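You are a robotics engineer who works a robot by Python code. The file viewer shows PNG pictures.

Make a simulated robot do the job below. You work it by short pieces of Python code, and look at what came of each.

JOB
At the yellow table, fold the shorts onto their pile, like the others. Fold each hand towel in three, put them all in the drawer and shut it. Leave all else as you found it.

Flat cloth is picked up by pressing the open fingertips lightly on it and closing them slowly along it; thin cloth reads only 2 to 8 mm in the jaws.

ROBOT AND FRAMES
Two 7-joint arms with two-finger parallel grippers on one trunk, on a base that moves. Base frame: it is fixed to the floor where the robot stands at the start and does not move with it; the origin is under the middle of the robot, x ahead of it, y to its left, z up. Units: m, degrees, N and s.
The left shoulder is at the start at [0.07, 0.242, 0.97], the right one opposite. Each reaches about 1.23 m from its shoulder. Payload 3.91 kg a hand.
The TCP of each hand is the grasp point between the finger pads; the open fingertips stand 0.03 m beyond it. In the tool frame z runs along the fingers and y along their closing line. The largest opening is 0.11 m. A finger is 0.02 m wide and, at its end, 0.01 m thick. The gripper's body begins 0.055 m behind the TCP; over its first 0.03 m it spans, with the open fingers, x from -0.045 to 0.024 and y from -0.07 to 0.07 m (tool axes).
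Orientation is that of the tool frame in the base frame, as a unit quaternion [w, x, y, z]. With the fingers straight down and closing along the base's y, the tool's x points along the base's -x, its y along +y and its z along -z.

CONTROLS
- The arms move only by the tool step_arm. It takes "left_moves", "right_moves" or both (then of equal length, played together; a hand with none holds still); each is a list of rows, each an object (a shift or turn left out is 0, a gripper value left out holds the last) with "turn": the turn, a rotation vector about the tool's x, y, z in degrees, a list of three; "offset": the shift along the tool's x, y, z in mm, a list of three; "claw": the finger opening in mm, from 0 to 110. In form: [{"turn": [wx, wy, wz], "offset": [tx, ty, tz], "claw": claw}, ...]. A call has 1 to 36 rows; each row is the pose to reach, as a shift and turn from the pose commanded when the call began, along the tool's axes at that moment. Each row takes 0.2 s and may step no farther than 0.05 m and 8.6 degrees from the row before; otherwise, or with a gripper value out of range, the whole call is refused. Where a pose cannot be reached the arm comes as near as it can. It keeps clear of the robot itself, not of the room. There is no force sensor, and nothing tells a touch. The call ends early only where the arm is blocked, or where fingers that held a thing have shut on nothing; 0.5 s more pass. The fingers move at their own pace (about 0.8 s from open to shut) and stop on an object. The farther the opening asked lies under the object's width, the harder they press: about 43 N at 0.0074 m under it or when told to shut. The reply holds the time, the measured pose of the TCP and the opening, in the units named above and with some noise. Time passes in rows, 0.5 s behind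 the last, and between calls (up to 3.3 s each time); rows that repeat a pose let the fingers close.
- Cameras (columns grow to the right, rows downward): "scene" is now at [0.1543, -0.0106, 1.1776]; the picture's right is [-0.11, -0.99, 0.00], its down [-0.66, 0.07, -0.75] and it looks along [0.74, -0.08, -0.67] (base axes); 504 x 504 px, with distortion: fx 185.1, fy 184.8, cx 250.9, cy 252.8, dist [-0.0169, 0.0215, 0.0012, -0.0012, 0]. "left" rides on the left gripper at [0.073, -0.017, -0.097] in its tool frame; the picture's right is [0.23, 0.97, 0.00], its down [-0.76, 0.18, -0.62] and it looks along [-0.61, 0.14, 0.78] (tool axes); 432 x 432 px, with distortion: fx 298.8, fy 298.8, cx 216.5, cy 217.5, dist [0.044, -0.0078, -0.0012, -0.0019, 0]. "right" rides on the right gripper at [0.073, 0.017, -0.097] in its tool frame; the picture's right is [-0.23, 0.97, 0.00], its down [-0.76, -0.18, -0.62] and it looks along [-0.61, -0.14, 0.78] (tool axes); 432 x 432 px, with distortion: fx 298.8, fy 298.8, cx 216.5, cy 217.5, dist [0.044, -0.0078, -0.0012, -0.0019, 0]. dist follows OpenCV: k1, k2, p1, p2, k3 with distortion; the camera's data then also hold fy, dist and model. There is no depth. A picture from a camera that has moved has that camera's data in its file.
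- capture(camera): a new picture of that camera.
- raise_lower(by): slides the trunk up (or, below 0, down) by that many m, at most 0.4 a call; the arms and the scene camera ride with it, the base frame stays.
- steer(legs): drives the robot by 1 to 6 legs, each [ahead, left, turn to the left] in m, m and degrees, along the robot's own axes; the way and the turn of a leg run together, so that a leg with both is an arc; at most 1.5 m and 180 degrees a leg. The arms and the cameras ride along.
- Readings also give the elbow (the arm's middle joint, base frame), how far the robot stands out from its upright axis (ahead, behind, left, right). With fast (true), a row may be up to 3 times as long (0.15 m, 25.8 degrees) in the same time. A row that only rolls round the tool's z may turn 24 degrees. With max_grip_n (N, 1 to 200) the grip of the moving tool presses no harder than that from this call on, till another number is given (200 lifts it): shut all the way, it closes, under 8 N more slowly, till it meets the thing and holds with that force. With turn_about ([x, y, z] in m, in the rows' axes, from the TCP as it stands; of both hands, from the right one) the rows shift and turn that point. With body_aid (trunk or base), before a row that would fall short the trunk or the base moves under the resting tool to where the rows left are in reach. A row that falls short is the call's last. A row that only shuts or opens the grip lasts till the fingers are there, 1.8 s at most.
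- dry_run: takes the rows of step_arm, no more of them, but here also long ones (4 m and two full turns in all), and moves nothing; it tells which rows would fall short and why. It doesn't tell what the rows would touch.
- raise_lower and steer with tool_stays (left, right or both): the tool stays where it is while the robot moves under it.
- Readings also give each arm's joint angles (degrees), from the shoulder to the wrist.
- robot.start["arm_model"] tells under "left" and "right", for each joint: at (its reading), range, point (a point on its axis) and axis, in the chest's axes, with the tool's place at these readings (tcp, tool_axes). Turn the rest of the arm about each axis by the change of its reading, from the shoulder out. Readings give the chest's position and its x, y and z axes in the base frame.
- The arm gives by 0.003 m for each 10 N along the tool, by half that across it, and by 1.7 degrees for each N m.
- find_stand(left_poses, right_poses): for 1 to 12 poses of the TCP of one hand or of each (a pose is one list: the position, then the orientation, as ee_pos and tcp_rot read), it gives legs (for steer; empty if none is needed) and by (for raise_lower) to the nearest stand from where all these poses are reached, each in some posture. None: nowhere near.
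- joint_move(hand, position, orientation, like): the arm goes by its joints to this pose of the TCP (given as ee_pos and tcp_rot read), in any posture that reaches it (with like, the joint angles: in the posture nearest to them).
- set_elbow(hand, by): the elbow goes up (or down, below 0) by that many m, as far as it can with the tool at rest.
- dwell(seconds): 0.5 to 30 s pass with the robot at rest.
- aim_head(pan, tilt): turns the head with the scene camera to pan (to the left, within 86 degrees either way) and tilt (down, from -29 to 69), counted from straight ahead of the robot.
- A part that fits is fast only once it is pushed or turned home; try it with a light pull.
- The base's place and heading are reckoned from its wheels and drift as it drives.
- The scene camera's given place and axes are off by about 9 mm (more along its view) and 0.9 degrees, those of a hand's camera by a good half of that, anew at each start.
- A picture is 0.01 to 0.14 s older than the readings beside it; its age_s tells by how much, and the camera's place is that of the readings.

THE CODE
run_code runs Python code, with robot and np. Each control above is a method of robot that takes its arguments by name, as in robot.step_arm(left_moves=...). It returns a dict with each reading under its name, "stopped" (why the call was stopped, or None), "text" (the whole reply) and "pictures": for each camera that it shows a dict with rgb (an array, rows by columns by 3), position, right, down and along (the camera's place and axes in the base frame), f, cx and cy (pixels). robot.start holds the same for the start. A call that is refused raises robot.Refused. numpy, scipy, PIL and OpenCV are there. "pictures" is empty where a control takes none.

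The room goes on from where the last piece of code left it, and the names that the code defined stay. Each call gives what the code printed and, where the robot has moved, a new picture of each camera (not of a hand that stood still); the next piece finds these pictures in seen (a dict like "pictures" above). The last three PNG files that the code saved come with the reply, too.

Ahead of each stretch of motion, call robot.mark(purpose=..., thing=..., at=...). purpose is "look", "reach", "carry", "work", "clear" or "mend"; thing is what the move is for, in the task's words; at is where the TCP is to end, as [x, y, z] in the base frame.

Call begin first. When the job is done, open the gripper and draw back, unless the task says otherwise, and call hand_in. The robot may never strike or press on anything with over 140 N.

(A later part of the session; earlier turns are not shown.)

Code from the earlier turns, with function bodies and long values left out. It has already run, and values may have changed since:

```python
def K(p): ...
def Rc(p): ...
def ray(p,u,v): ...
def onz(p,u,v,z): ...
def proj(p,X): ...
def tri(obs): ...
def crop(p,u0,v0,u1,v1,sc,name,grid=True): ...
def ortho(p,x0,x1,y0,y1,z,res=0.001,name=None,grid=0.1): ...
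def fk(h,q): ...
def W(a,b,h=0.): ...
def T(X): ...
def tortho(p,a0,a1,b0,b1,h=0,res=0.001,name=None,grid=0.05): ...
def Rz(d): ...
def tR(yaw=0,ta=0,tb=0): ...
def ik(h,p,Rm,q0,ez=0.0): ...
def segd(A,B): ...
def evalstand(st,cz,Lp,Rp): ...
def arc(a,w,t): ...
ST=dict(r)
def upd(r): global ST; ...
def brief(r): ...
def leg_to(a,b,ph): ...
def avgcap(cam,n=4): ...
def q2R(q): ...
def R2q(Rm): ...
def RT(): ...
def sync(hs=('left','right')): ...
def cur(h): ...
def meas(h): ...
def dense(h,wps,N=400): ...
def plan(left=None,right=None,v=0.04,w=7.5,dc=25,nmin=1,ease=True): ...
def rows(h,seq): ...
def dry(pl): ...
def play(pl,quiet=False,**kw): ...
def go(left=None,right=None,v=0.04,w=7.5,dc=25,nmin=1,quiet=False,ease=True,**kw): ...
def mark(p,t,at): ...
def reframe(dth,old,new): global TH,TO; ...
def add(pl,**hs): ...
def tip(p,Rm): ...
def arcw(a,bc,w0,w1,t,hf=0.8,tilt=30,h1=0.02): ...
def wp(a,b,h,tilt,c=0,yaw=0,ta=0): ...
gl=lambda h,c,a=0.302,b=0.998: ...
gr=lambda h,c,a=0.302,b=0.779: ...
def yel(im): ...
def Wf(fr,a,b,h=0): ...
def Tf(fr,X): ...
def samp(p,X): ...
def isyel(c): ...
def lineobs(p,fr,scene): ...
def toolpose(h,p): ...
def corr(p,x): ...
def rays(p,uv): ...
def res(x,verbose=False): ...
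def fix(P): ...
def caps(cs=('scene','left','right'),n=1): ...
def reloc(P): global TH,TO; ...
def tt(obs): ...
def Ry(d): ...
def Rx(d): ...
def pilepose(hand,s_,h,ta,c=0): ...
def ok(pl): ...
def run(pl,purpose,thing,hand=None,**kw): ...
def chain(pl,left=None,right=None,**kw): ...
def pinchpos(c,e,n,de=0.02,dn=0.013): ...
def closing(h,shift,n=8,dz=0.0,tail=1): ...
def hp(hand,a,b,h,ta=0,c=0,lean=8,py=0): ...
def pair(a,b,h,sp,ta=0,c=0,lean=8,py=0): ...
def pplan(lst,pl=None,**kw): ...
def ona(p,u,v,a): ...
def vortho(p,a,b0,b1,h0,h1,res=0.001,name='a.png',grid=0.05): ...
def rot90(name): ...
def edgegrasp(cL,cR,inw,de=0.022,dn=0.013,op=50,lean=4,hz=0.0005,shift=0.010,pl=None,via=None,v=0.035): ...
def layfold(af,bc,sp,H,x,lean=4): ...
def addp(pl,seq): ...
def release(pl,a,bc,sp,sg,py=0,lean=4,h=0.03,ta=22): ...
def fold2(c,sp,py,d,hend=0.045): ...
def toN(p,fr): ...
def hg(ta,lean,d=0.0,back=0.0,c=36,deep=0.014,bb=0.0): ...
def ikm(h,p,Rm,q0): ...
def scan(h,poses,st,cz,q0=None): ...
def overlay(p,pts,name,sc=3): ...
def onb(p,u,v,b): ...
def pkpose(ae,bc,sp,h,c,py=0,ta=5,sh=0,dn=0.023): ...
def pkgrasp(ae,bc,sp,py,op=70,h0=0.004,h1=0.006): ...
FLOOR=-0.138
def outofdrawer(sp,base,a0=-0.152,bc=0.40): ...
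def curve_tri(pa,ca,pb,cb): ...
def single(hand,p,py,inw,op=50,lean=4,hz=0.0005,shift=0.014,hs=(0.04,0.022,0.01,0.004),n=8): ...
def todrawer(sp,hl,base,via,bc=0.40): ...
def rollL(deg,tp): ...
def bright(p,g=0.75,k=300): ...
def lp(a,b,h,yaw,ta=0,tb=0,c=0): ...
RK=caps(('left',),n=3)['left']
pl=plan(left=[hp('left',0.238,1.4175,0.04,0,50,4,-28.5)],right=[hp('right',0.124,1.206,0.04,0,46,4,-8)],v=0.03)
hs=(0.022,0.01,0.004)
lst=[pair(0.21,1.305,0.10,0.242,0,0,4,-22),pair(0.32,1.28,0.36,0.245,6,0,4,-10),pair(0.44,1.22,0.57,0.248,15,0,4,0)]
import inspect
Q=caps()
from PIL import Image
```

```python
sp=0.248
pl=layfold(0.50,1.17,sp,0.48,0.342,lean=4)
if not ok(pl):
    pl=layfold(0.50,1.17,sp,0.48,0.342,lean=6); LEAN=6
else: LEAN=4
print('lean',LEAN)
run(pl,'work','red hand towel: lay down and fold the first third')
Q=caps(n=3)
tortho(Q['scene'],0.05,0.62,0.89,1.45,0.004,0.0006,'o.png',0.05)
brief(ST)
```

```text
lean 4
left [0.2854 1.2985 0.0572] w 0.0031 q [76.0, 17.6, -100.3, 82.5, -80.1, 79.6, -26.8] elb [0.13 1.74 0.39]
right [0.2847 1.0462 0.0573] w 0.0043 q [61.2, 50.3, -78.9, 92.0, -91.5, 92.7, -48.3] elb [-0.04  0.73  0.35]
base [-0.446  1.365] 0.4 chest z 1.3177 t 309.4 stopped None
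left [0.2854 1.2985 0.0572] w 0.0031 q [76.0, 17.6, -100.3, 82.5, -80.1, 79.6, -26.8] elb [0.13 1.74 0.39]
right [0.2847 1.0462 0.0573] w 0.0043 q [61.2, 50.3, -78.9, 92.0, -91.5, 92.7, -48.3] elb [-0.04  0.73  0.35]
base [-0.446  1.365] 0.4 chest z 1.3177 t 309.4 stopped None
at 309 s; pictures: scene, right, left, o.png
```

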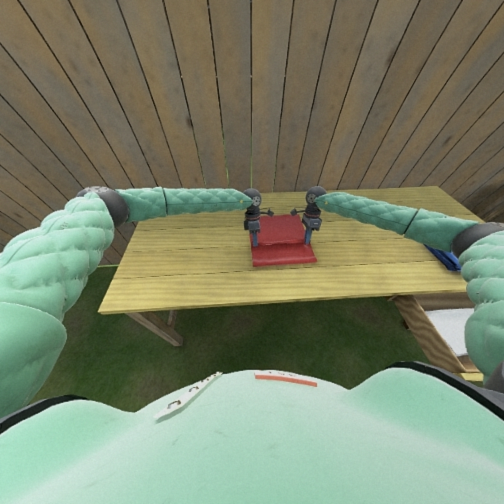

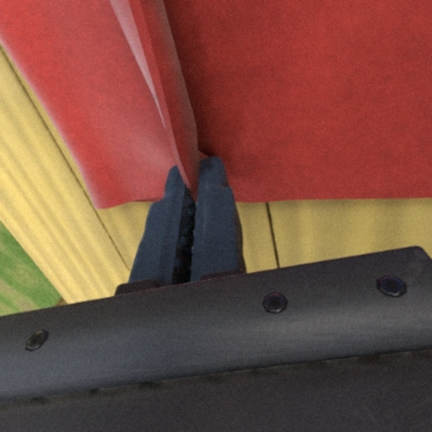

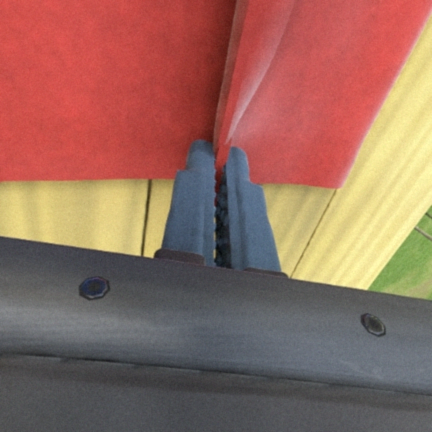

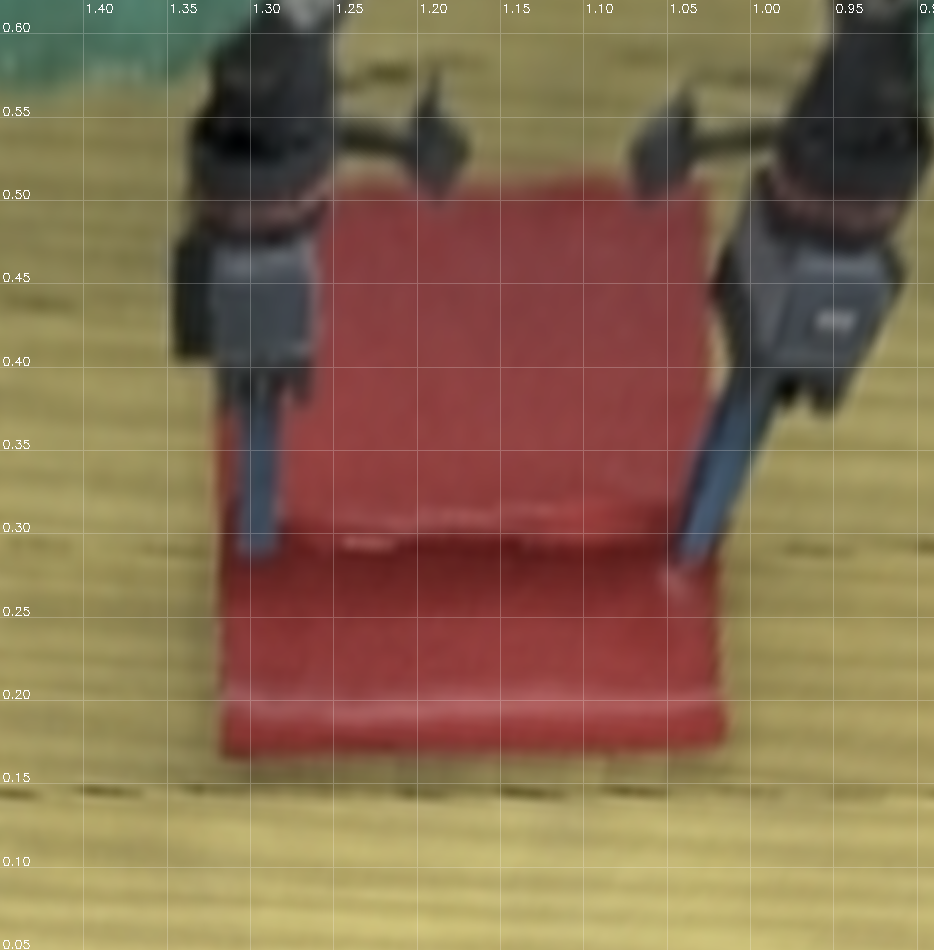

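```python
bc=1.17; a_f=0.51
pl=addp({},[pair(a,bc,0.03,sp,-22,0,4) for a in (0.283,0.293,0.30)])
pl=release(pl,a_f-0.21,bc,sp,+1,lean=4)
run(pl,'work','red hand towel: lay the first third down')
pl=pplan([pair(0.425,bc,0.10,sp,-10,50,4),pair(a_f-0.026,bc,0.075,0.25,0,50,4)])
run(pl,'reach','red hand towel: far corners')
Q=caps(n=3)
tortho(Q['scene'],0.05,0.62,0.89,1.45,0.004,0.0006,'o.png',0.05)
tortho(Q['left'],0.36,0.60,1.20,1.40,0.003,0.0003,'l.png',0.02)
tortho(Q['right'],0.36,0.60,0.95,1.15,0.003,0.0003,'r.png',0.02)
```

```text
left [0.3379 1.2987 0.0921] w 0.0462 q [78.3, 16.0, -98.8, 77.5, -80.0, 81.5, -30.4] elb [0.14 1.73 0.41]
right [0.3371 1.0456 0.0933] w 0.0462 q [64.5, 47.8, -77.6, 87.3, -91.9, 94.3, -50.5] elb [-0.02  0.75  0.36]
base [-0.446  1.365] 0.4 chest z 1.3177 t 311.3 stopped None
left [0.4839 1.3002 0.1051] w 0.0502 q [80.8, 10.9, -99.2, 63.0, -90.8, 72.5, -38.3] elb [0.15 1.68 0.43]
right [0.4848 1.0451 0.105 ] w 0.0502 q [68.0, 40.6, -76.2, 73.4, -102.8, 82.0, -58.2] elb [0.03 0.8  0.37]
base [-0.446  1.365] 0.4 chest z 1.3177 t 313.7 stopped None
at 314 s; pictures: scene, right, left, o.png, l.png, r.png
```

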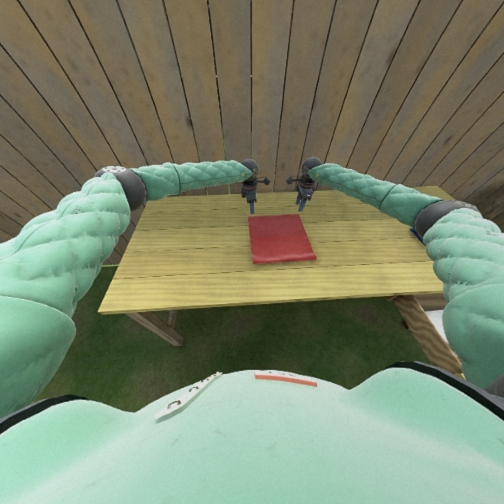

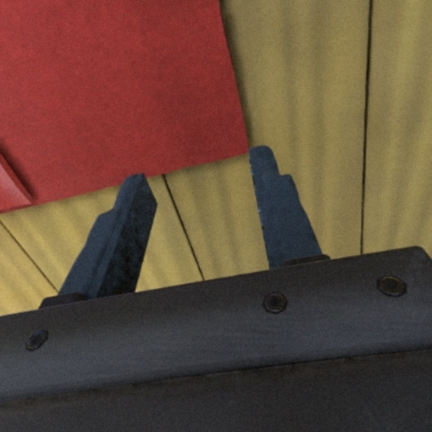

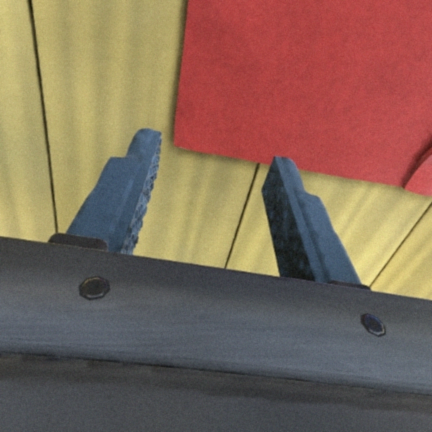

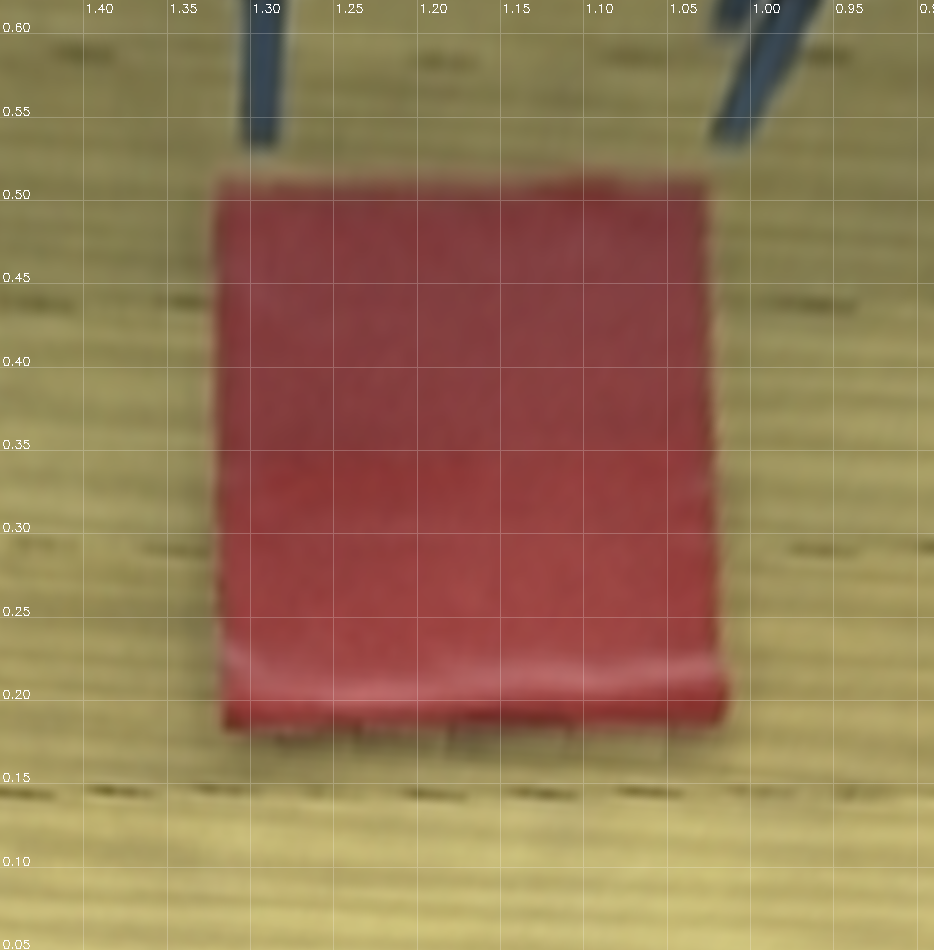

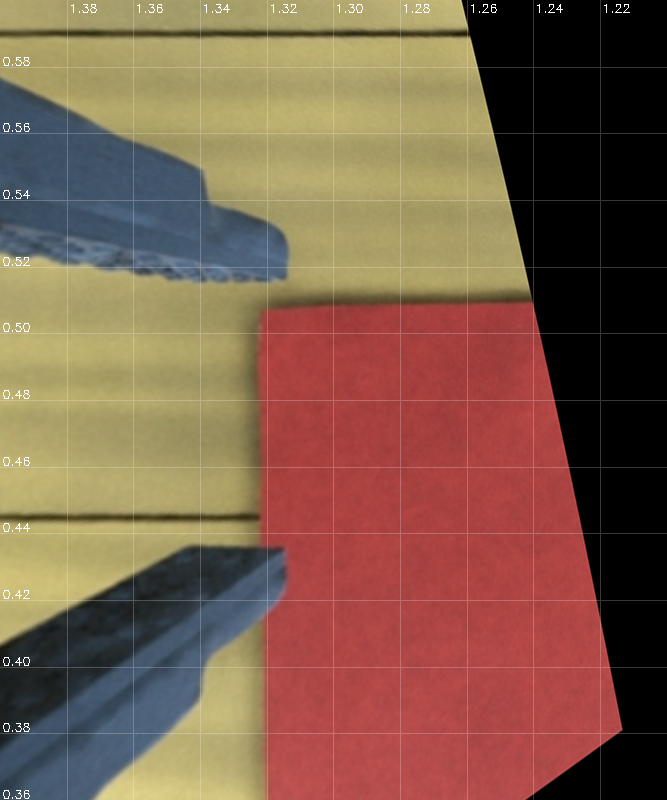

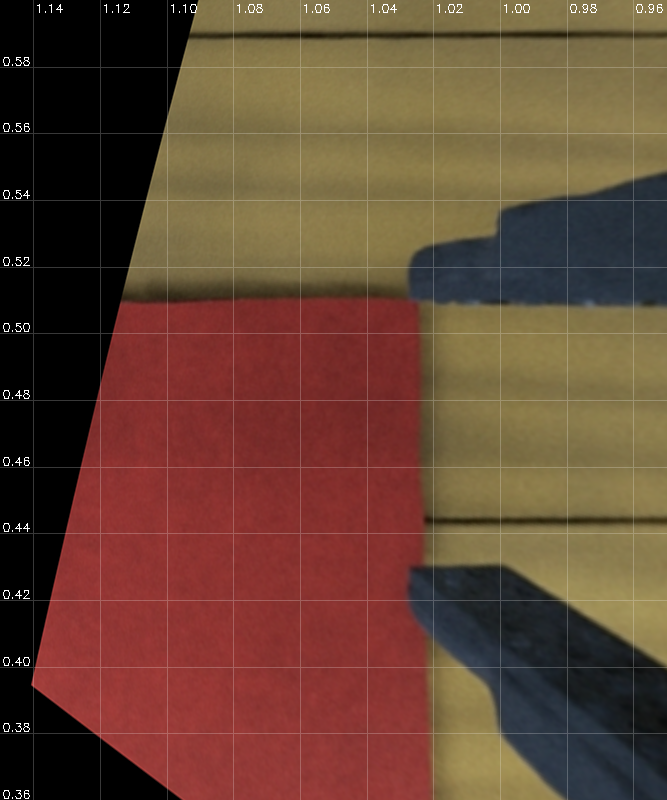

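```python
tortho(Q['left'],0.26,0.44,1.22,1.38,0.008,0.0003,'l.png',0.02)
tortho(Q['right'],0.26,0.44,0.97,1.13,0.008,0.0003,'r.png',0.02)
```

```text
at 314 s; pictures: l.png, r.png
```

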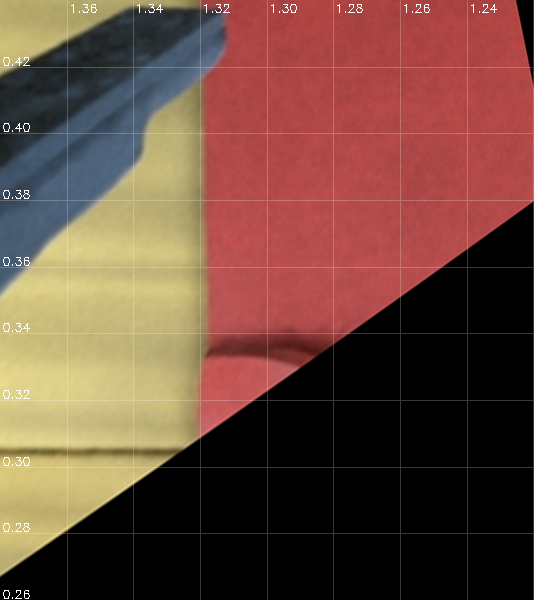

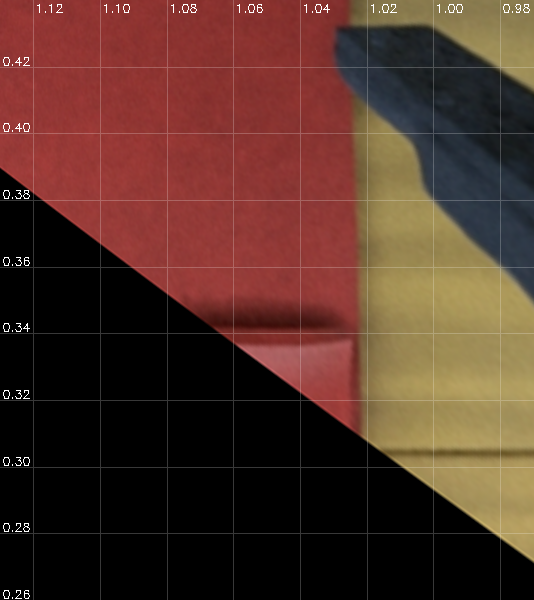

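```python
pl,c,sp,py=edgegrasp((0.507,1.322),(0.510,1.024),-1,shift=0.017)
print(c,sp,py)
run(pl,'reach','red hand towel: pinch the far corners')
print(meas('left'),meas('right'))
Q=caps()
```

```text
[0.47850152 1.172698  ] 0.2540151002885593 0.5767836649302114
left [0.4794 1.3041 0.0348] w 0.0071 q [77.1, 9.4, -101.7, 59.1, -91.9, 68.1, -39.1] elb [0.14 1.67 0.39]
right [0.4817 1.0465 0.0354] w 0.0068 q [64.4, 38.7, -77.3, 69.4, -104.4, 77.2, -60.5] elb [0.03 0.82 0.34]
base [-0.446  1.365] 0.4 chest z 1.3186 t 317.1 stopped None
(array([0.47936424, 1.30410545, 0.0348    ]), array([[ 8.16499934e-03, -9.99966633e-01,  2.57784401e-04],
       [-9.97430629e-01, -8.16263993e-03, -7.11724130e-02],
       [ 7.11721423e-02,  3.24000648e-04, -9.97463995e-01]])) (array([0.48174382, 1.04650943, 0.0354    ]), array([[-8.18849999e-03,  9.99966379e-01,  4.36185306e-04],
       [ 9.97814457e-01,  8.14227480e-03,  6.55744766e-02],
       [ 6.55687203e-02,  9.72188605e-04, -9.97847582e-01]]))
at 317 s; pictures: scene, right, left
```

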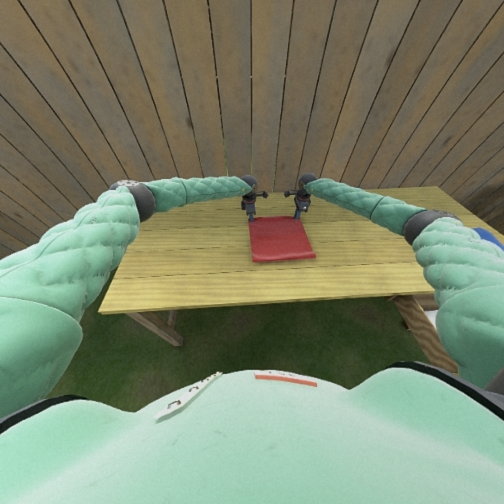

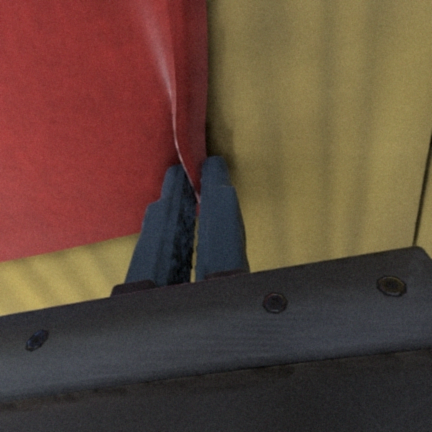

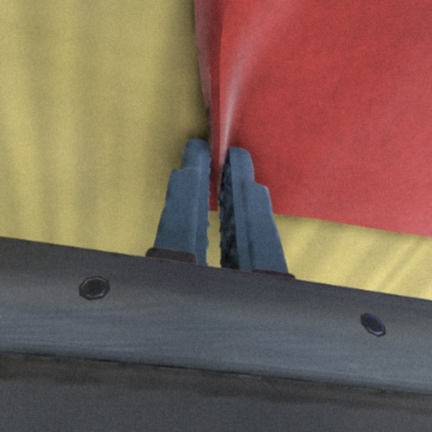

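```python
pl,ce=fold2(c,sp,py,0.140)
print(ce)
run(pl,'work','red hand towel: fold the last third over')
Q=caps(n=3)
tortho(Q['scene'],0.05,0.55,0.92,1.42,0.012,0.0006,'o.png',0.05)
tortho(Q['left'],0.12,0.40,1.20,1.40,0.01,0.0004,'l.png',0.02)
tortho(Q['right'],0.12,0.40,0.95,1.15,0.01,0.0004,'r.png',0.02)
```

```text
[0.22051459 1.17010082]
left [0.2075 1.3015 0.0729] w 0.004 q [81.3, 22.4, -111.2, 112.2, -131.9, 69.8, 11.8] elb [0.12 1.79 0.43]
right [0.2111 1.0435 0.0729] w 0.0059 q [53.8, 65.9, -79.8, 120.8, -132.7, 63.1, -28.5] elb [-0.16  0.65  0.38]
base [-0.446  1.365] 0.4 chest z 1.3182 t 320.6 stopped None
at 321 s; pictures: scene, right, left, o.png, l.png, r.png
```

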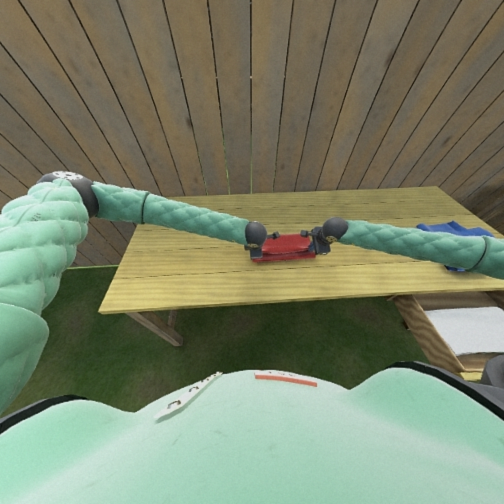

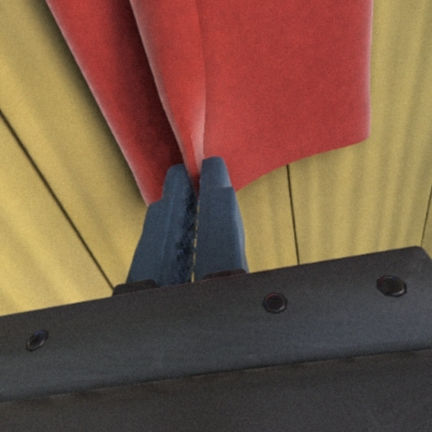

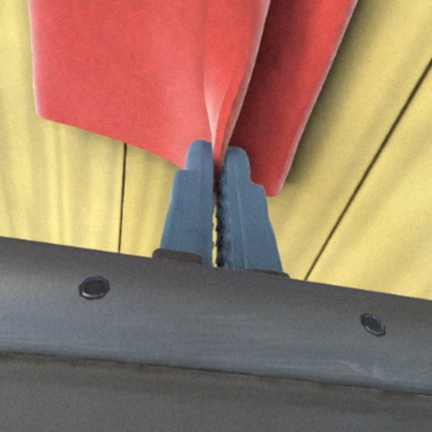

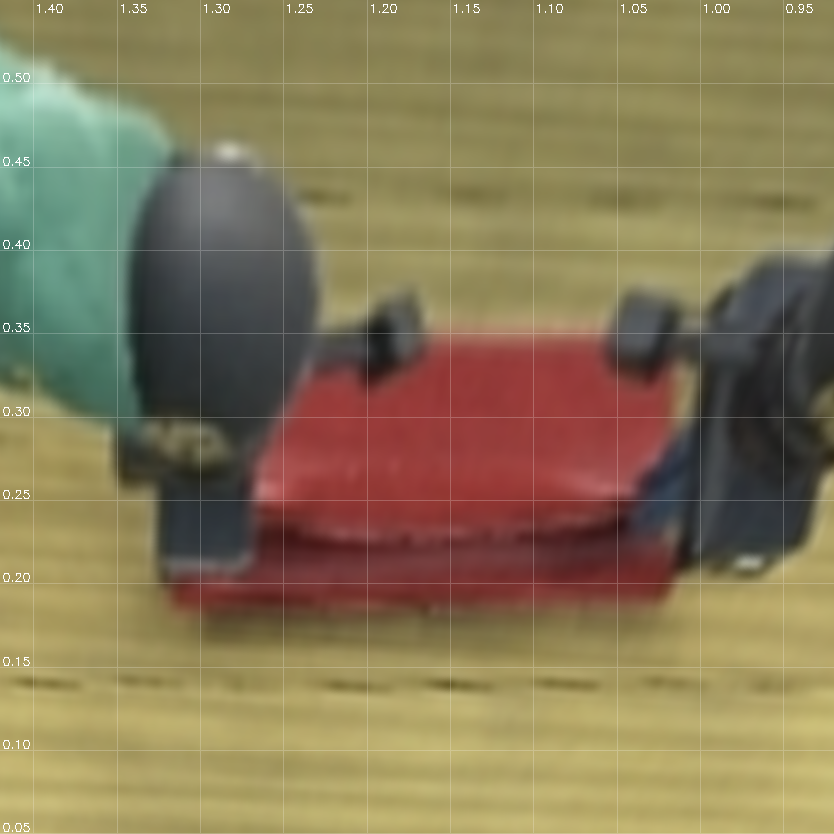

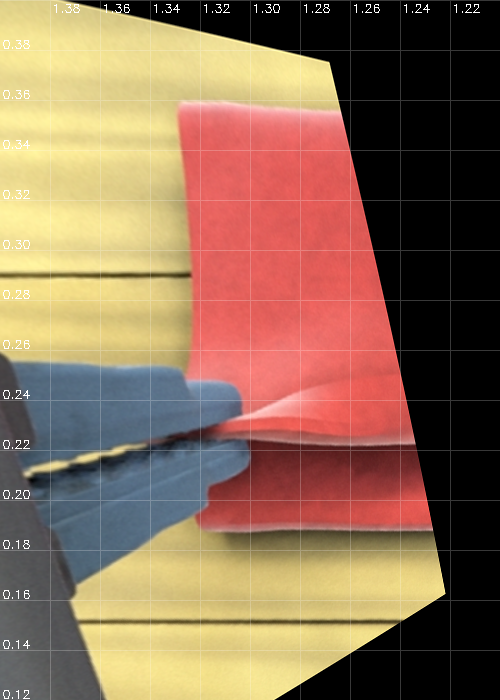

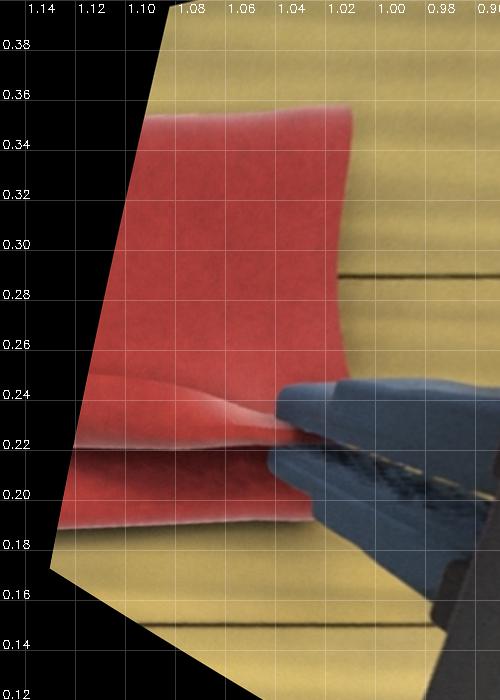

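```python
ae=0.188; bc=1.171
pl=release({},ce[0],ce[1],sp,-1,h=0.045)
pl=pplan([pair(ae,bc,0.095,0.245,12,62,5),pkpose(ae,bc,0.235,0.07,70)],pl,v=0.03)
run(pl,'reach','red hand towel: let the flap go, hands over the folded packet')
Q=caps(n=3)
tortho(Q['scene'],0.05,0.55,0.92,1.42,0.012,0.0006,'o.png',0.05)
tortho(Q['left'],0.12,0.40,1.20,1.40,0.012,0.0004,'l.png',0.02)
tortho(Q['right'],0.12,0.40,0.95,1.15,0.012,0.0004,'r.png',0.02)
```

```text
left [0.2083 1.2946 0.0996] w 0.071 q [82.1, 23.2, -106.2, 108.0, -108.7, 67.8, -1.4] elb [0.12 1.79 0.44]
right [0.2088 1.0533 0.1003] w 0.0685 q [57.9, 63.4, -77.6, 117.0, -111.2, 73.7, -35.9] elb [-0.13  0.66  0.38]
base [-0.446  1.365] 0.4 chest z 1.3176 t 323.6 stopped None
at 324 s; pictures: scene, right, left, o.png, l.png, r.png
```

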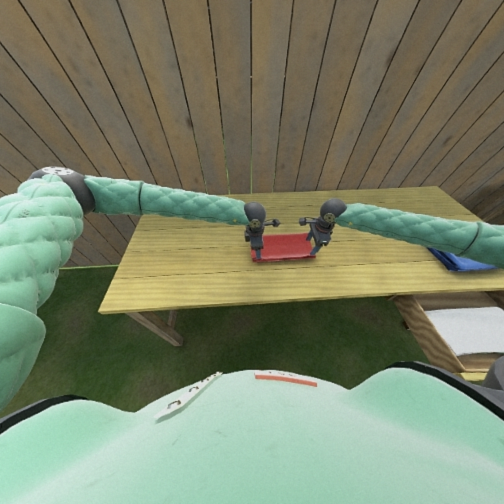

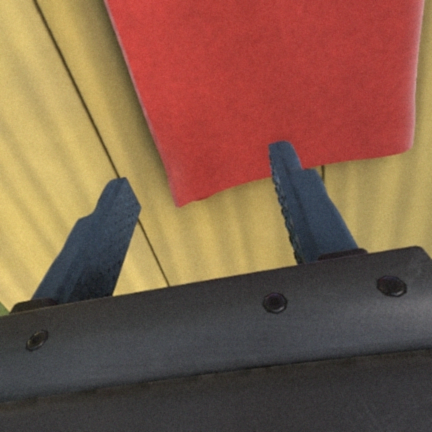

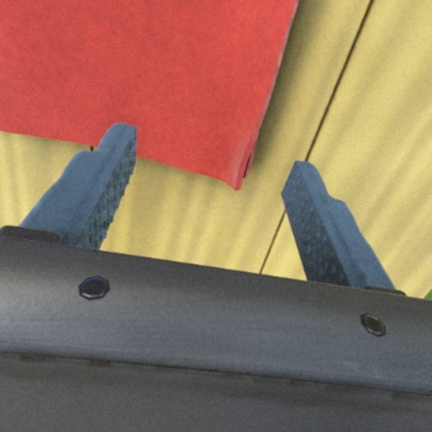

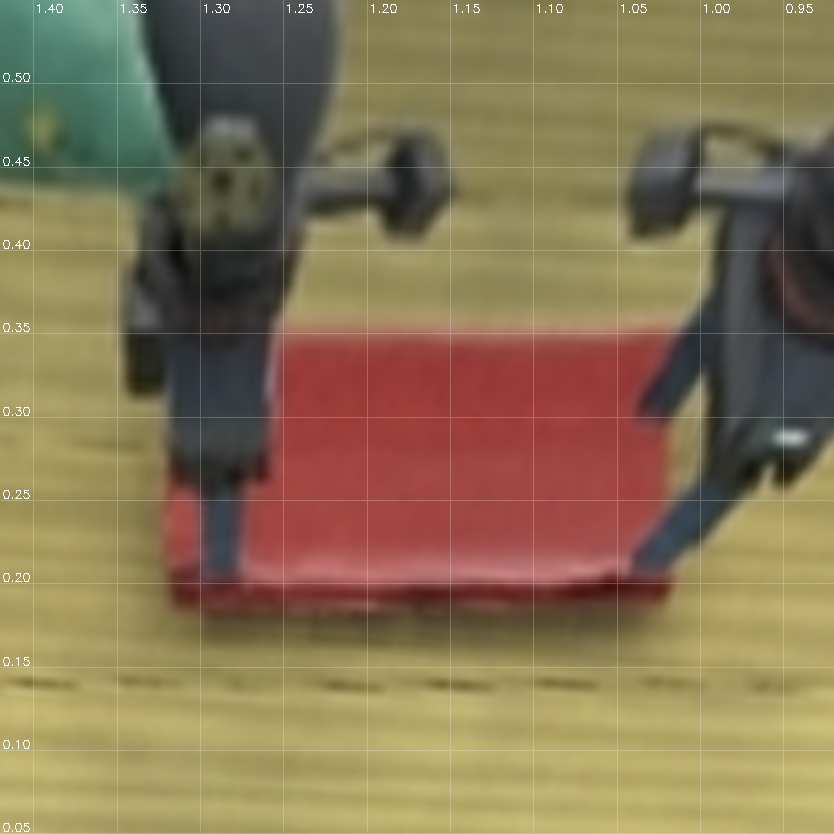

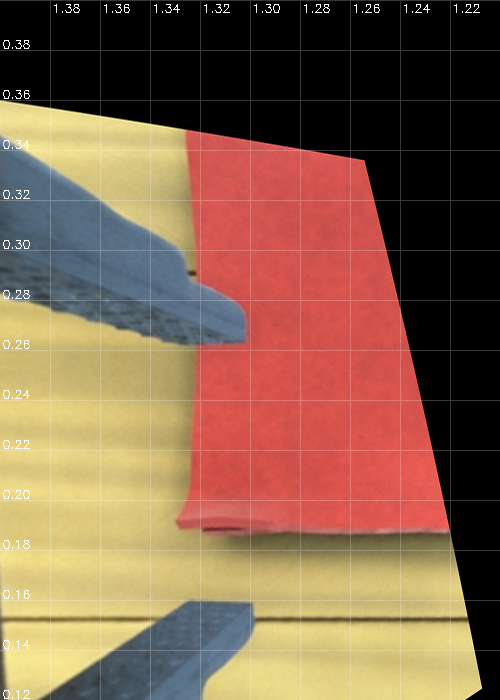

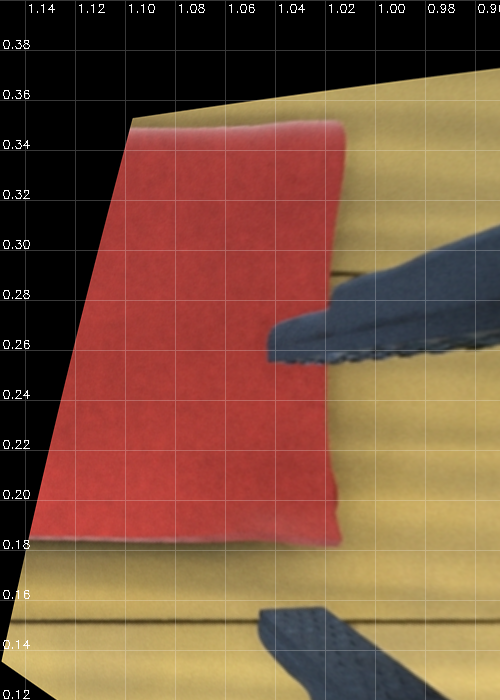

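```python
ae=0.186; bc=1.171; sp=0.235; py=-0.4
run(pkgrasp(ae,bc,sp,py),'reach','folded red hand towel')
print(ST['left'].keys() if isinstance(ST.get('left'),dict) else '')
```

```text
left [0.2186 1.2929 0.0406] w 0.0124 q [78.7, 21.7, -108.4, 103.0, -111.6, 64.1, -3.5] elb [0.12 1.78 0.41]
right [0.2172 1.0532 0.04  ] w 0.0084 q [55.5, 60.9, -80.3, 112.1, -114.2, 69.4, -36.8] elb [-0.13  0.67  0.36]
base [-0.446  1.365] 0.4 chest z 1.318 t 327.0 stopped None
at 327 s; pictures: scene, right, left
```

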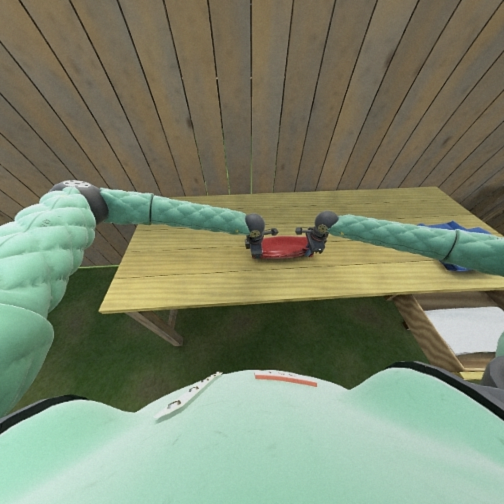

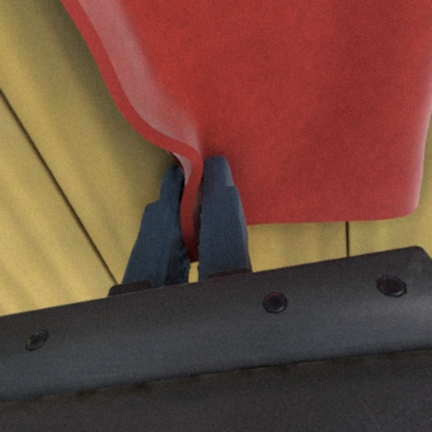

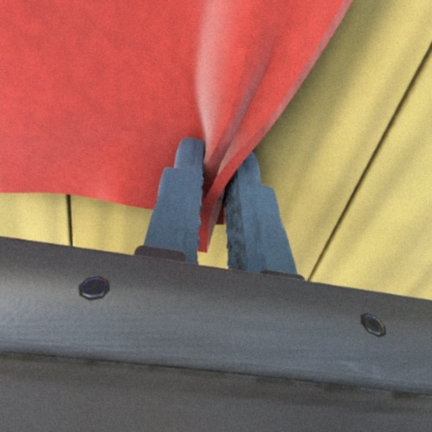

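```python
run(pplan([pair(ae+0.04,bc,0.07,sp,3,0,6,py),pair(0.21,1.19,0.21,sp,0,0,6,6)],v=0.03),'carry','folded red hand towel')
Q=caps(n=3)
Image.fromarray(Q['scene']['rgb'][170:330,190:370]).resize((900,800),Image.BICUBIC).save('s.png')
print(leg_to(-0.50,1.0,-32))
```

```text
left [0.1977 1.3131 0.2406] w 0.009 q [90.4, 26.9, -99.9, 113.6, -94.5, 74.7, 2.1] elb [0.12 1.82 0.52]
right [0.223  1.0727 0.2409] w 0.0077 q [68.6, 61.9, -73.9, 118.2, -96.8, 87.1, -40.4] elb [-0.1   0.67  0.43]
base [-0.446  1.365] 0.4 chest z 1.3177 t 329.1 stopped None
[0.048222534685254254, -0.3703852285891972, -32.43224080034393]
at 330 s; pictures: scene, right, left, s.png
```

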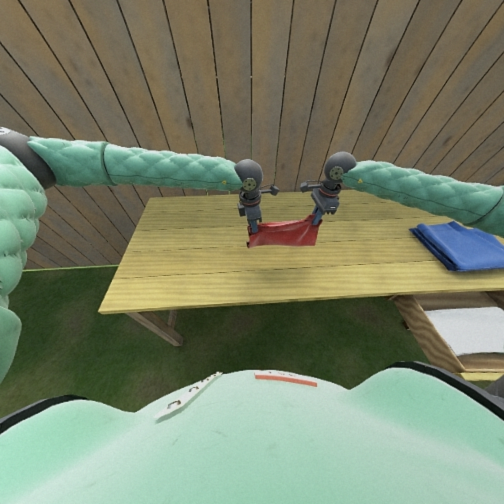

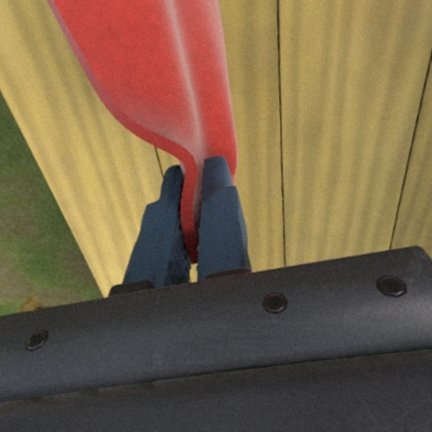

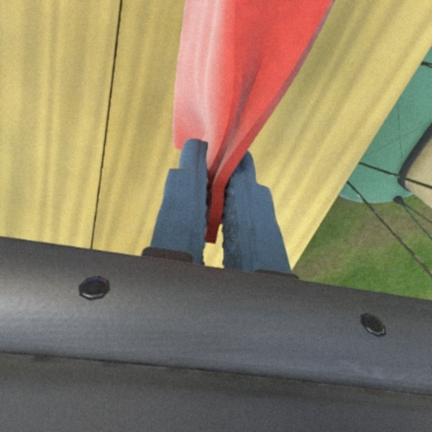

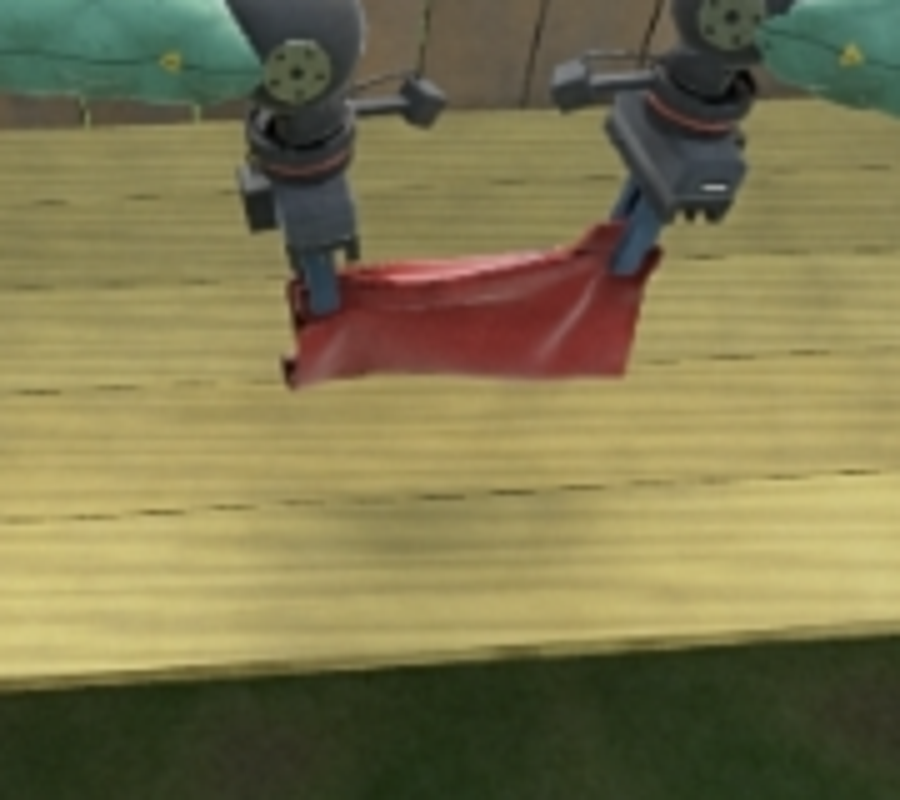

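```python
mark('carry','folded red hand towel: to the drawer',[-0.02,0.58,0.24])
r=upd(robot.steer(legs=[leg_to(-0.50,1.0,-32)])); sync(); Q=caps(n=3)
print(reloc(Q))
brief(ST)
Q=caps(n=3)
tortho(Q['scene'],-0.35,0.5,0.0,0.9,0.0,0.001,'o.png',0.05)
tortho(Q['scene'],-0.32,0.1,0.1,0.7,FLOOR+0.035,0.0006,'d.png',0.05)
```

```text
reloc 38 9 dth 0.52 dO [0.0124 0.0085]
None
left [0.0141 0.6054 0.24  ] w 0.0087 q [90.4, 27.0, -99.9, 113.7, -94.6, 74.7, 2.8] elb [0.22 1.08 0.52]
right [-0.0928  0.3885  0.2402] w 0.0077 q [68.7, 61.8, -73.9, 118.1, -96.7, 87.3, -40.9] elb [-0.58  0.22  0.43]
base [-0.502  0.995] -31.5 chest z 1.3178 t 333.4 stopped None
at 333 s; pictures: scene, right, left, o.png, d.png
```

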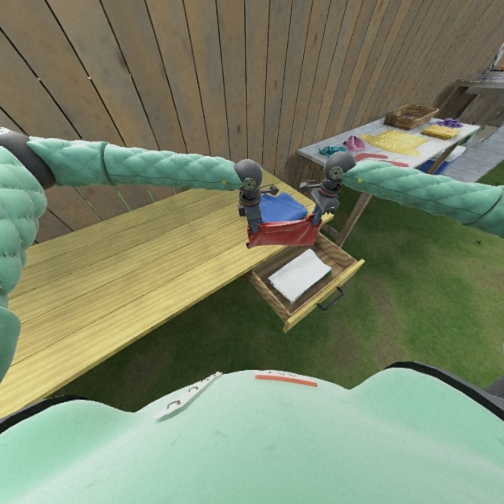

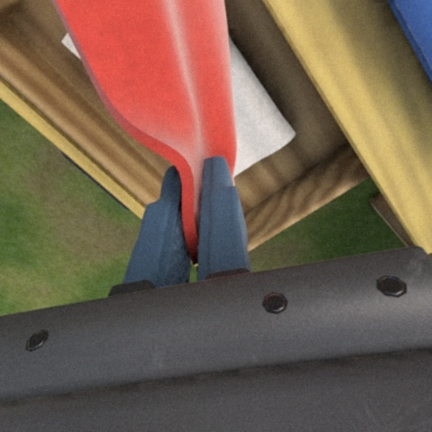

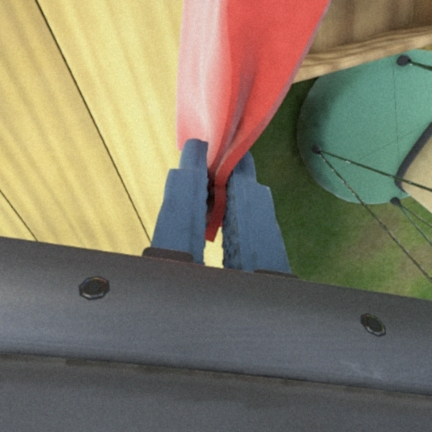

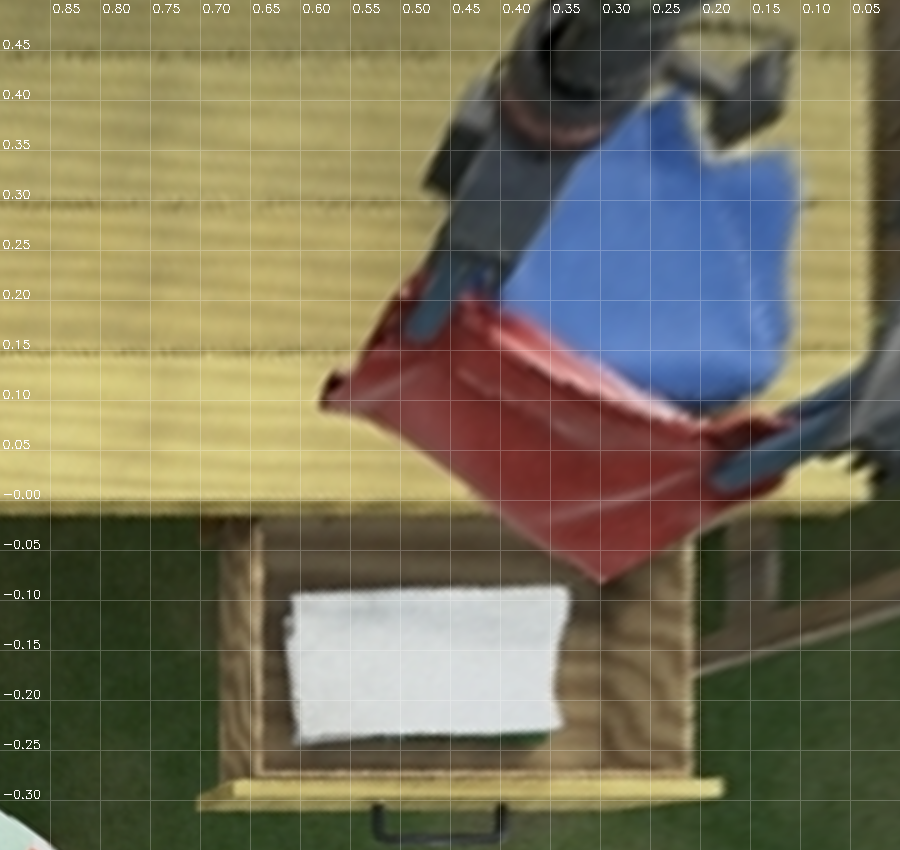

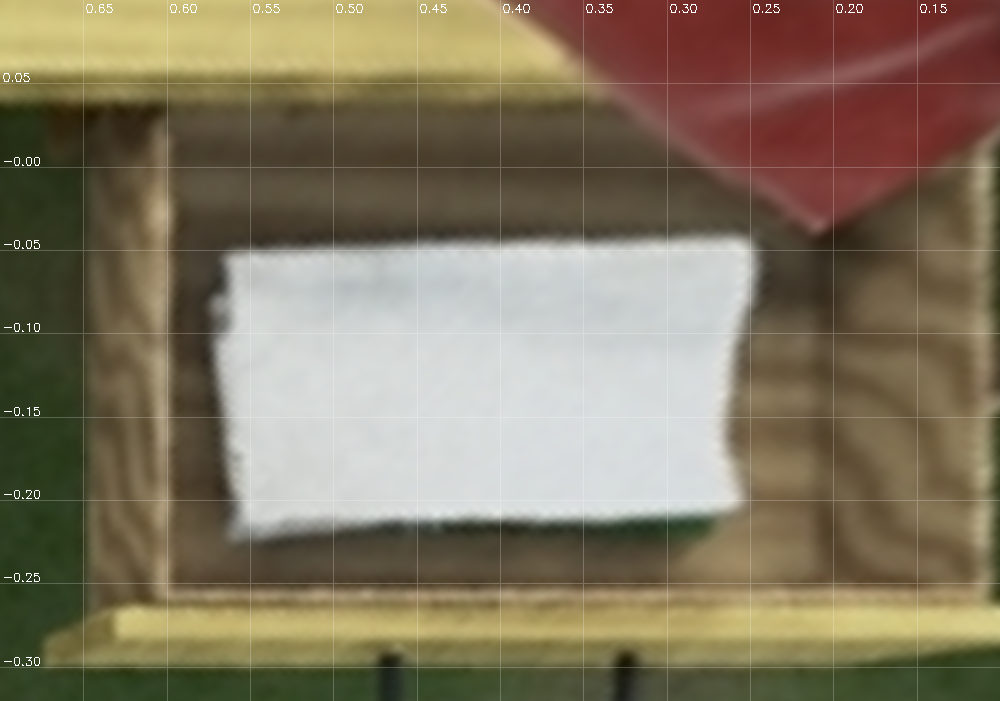

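```python
Image.fromarray(Q['scene']['rgb'][200:320,240:360]).resize((960,960),Image.BICUBIC).save('s.png')
Image.fromarray(Q['right']['rgb']).resize((864,864),Image.BICUBIC).save('r.png')
Image.fromarray(Q['left']['rgb']).resize((864,864),Image.BICUBIC).save('l.png')
```

```text
at 333 s; pictures: s.png, r.png, l.png
```

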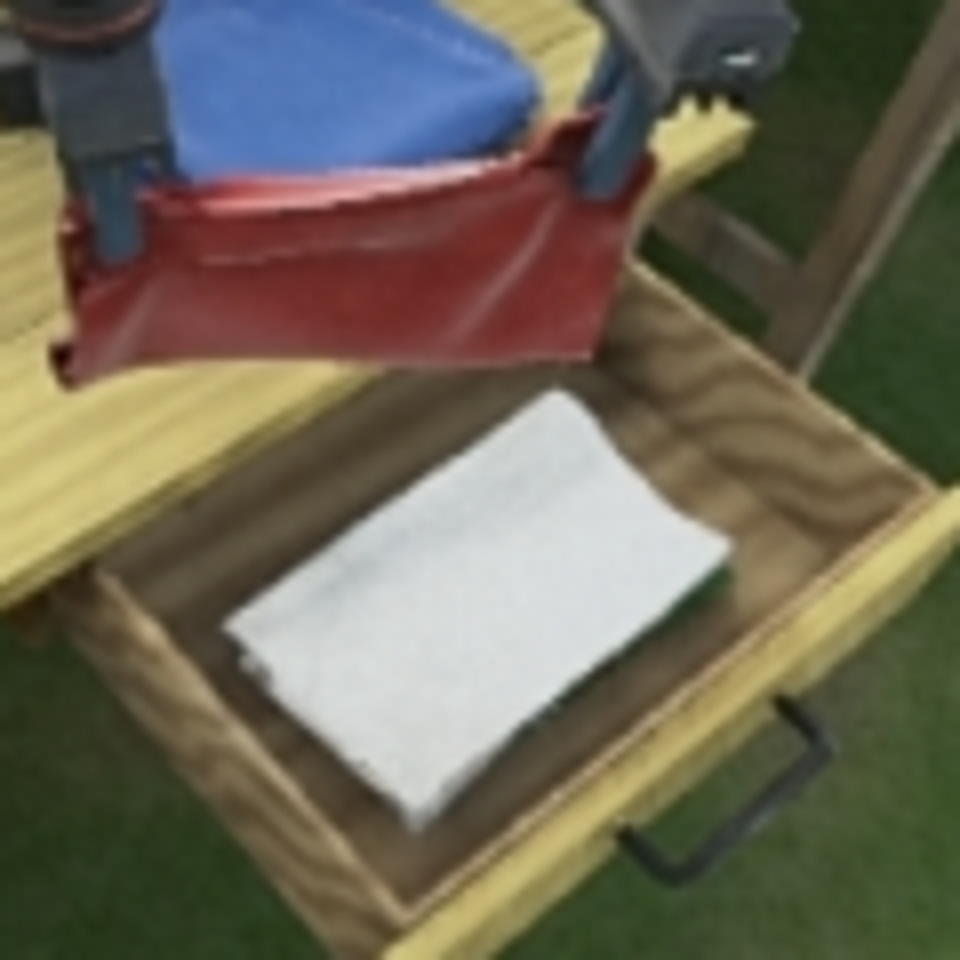

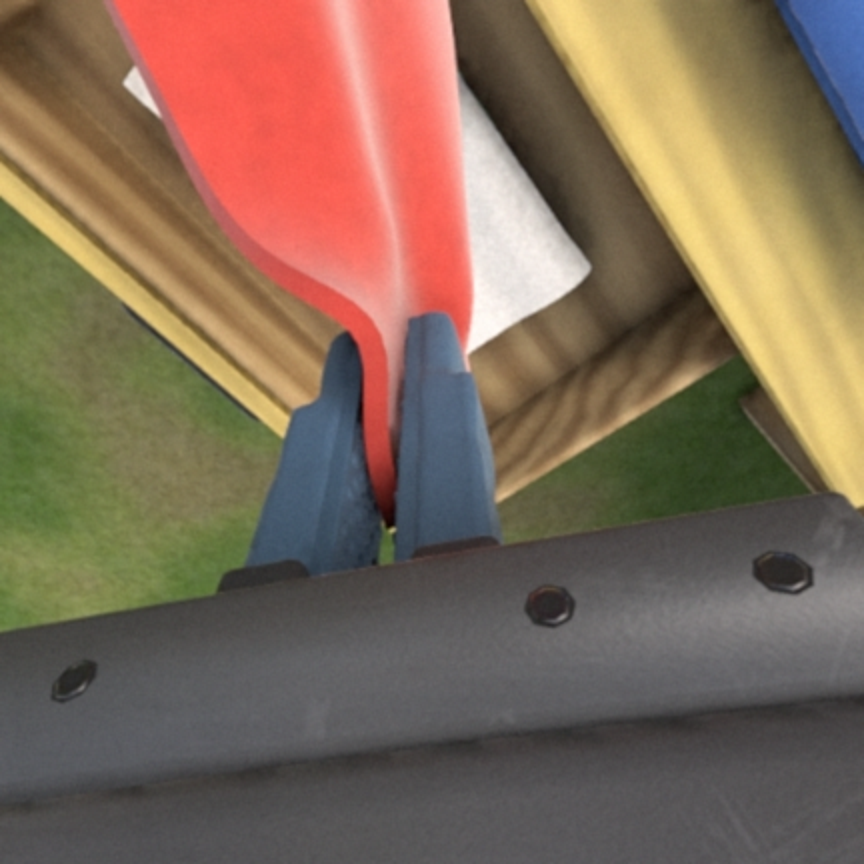

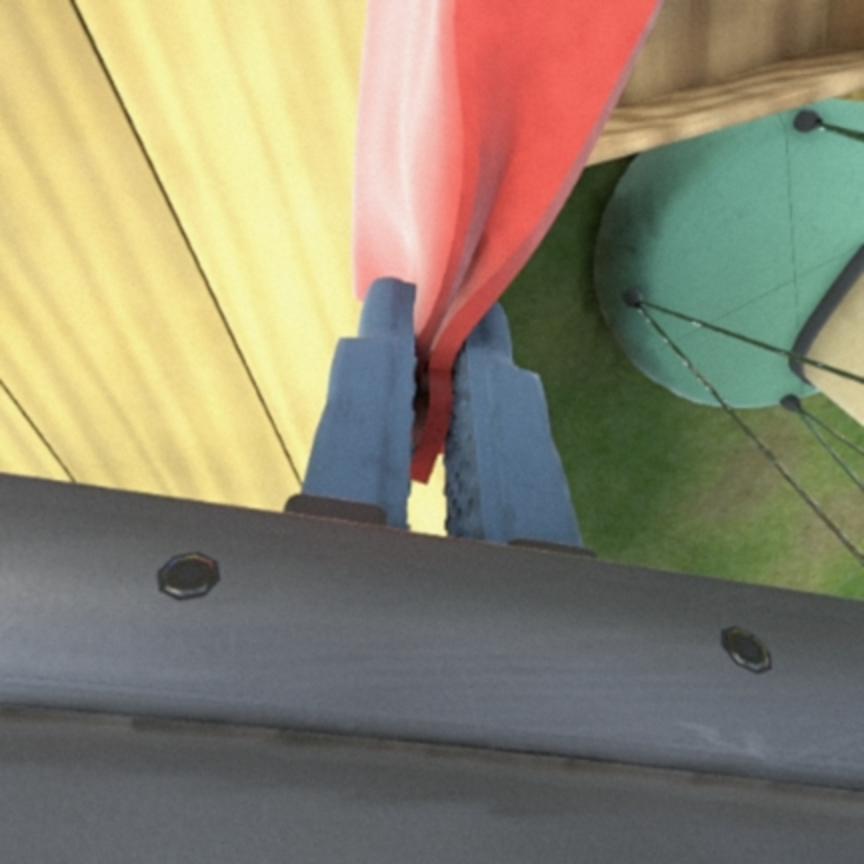

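```python
S=lambda u,v:(240+u/8-0.5,200+v/8-0.5)
Hh=lambda u,v:(u/2-0.5,v/2-0.5)
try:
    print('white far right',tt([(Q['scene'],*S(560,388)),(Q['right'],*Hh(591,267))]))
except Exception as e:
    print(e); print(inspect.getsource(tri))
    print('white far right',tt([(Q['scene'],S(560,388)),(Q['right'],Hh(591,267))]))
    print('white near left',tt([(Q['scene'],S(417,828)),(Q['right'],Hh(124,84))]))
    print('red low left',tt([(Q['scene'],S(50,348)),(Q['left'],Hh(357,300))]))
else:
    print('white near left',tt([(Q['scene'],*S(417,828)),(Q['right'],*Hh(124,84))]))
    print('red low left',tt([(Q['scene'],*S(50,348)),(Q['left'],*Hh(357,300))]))
print(FLOOR)
```

```text
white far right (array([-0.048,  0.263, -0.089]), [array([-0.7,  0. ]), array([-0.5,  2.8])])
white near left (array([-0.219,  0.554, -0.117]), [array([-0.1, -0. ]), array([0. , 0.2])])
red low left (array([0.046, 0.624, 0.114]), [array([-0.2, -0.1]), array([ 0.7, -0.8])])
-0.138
at 333 s; pictures: none, as the robot has not moved
```

```python
base=0.04
pl=todrawer(sp,0.118,base,[],bc=0.408)
run(pl,'carry','folded red hand towel: onto the stack in the drawer')
Q=caps(n=3)
tortho(Q['scene'],-0.32,0.1,0.1,0.7,FLOOR+0.06,0.0006,'d.png',0.05)
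tortho(Q['left'],-0.28,0.02,0.42,0.64,FLOOR+0.055,0.0004,'l.png',0.02)
tortho(Q['right'],-0.28,0.02,0.18,0.40,FLOOR+0.055,0.0004,'r.png',0.02)
```

```text
left [-0.1625  0.5286 -0.0351] w 0.0087 q [73.2, 2.0, -116.0, 101.4, -128.5, 76.3, 53.3] elb [0.11 0.88 0.35]
right [-0.1643  0.286  -0.0348] w 0.0077 q [48.3, 67.5, -79.6, 104.2, -109.0, 51.2, -84.7] elb [-0.67  0.24  0.37]
base [-0.502  0.995] -31.5 chest z 1.3185 t 337.8 stopped None
at 338 s; pictures: scene, right, left, d.png, l.png, r.png
```

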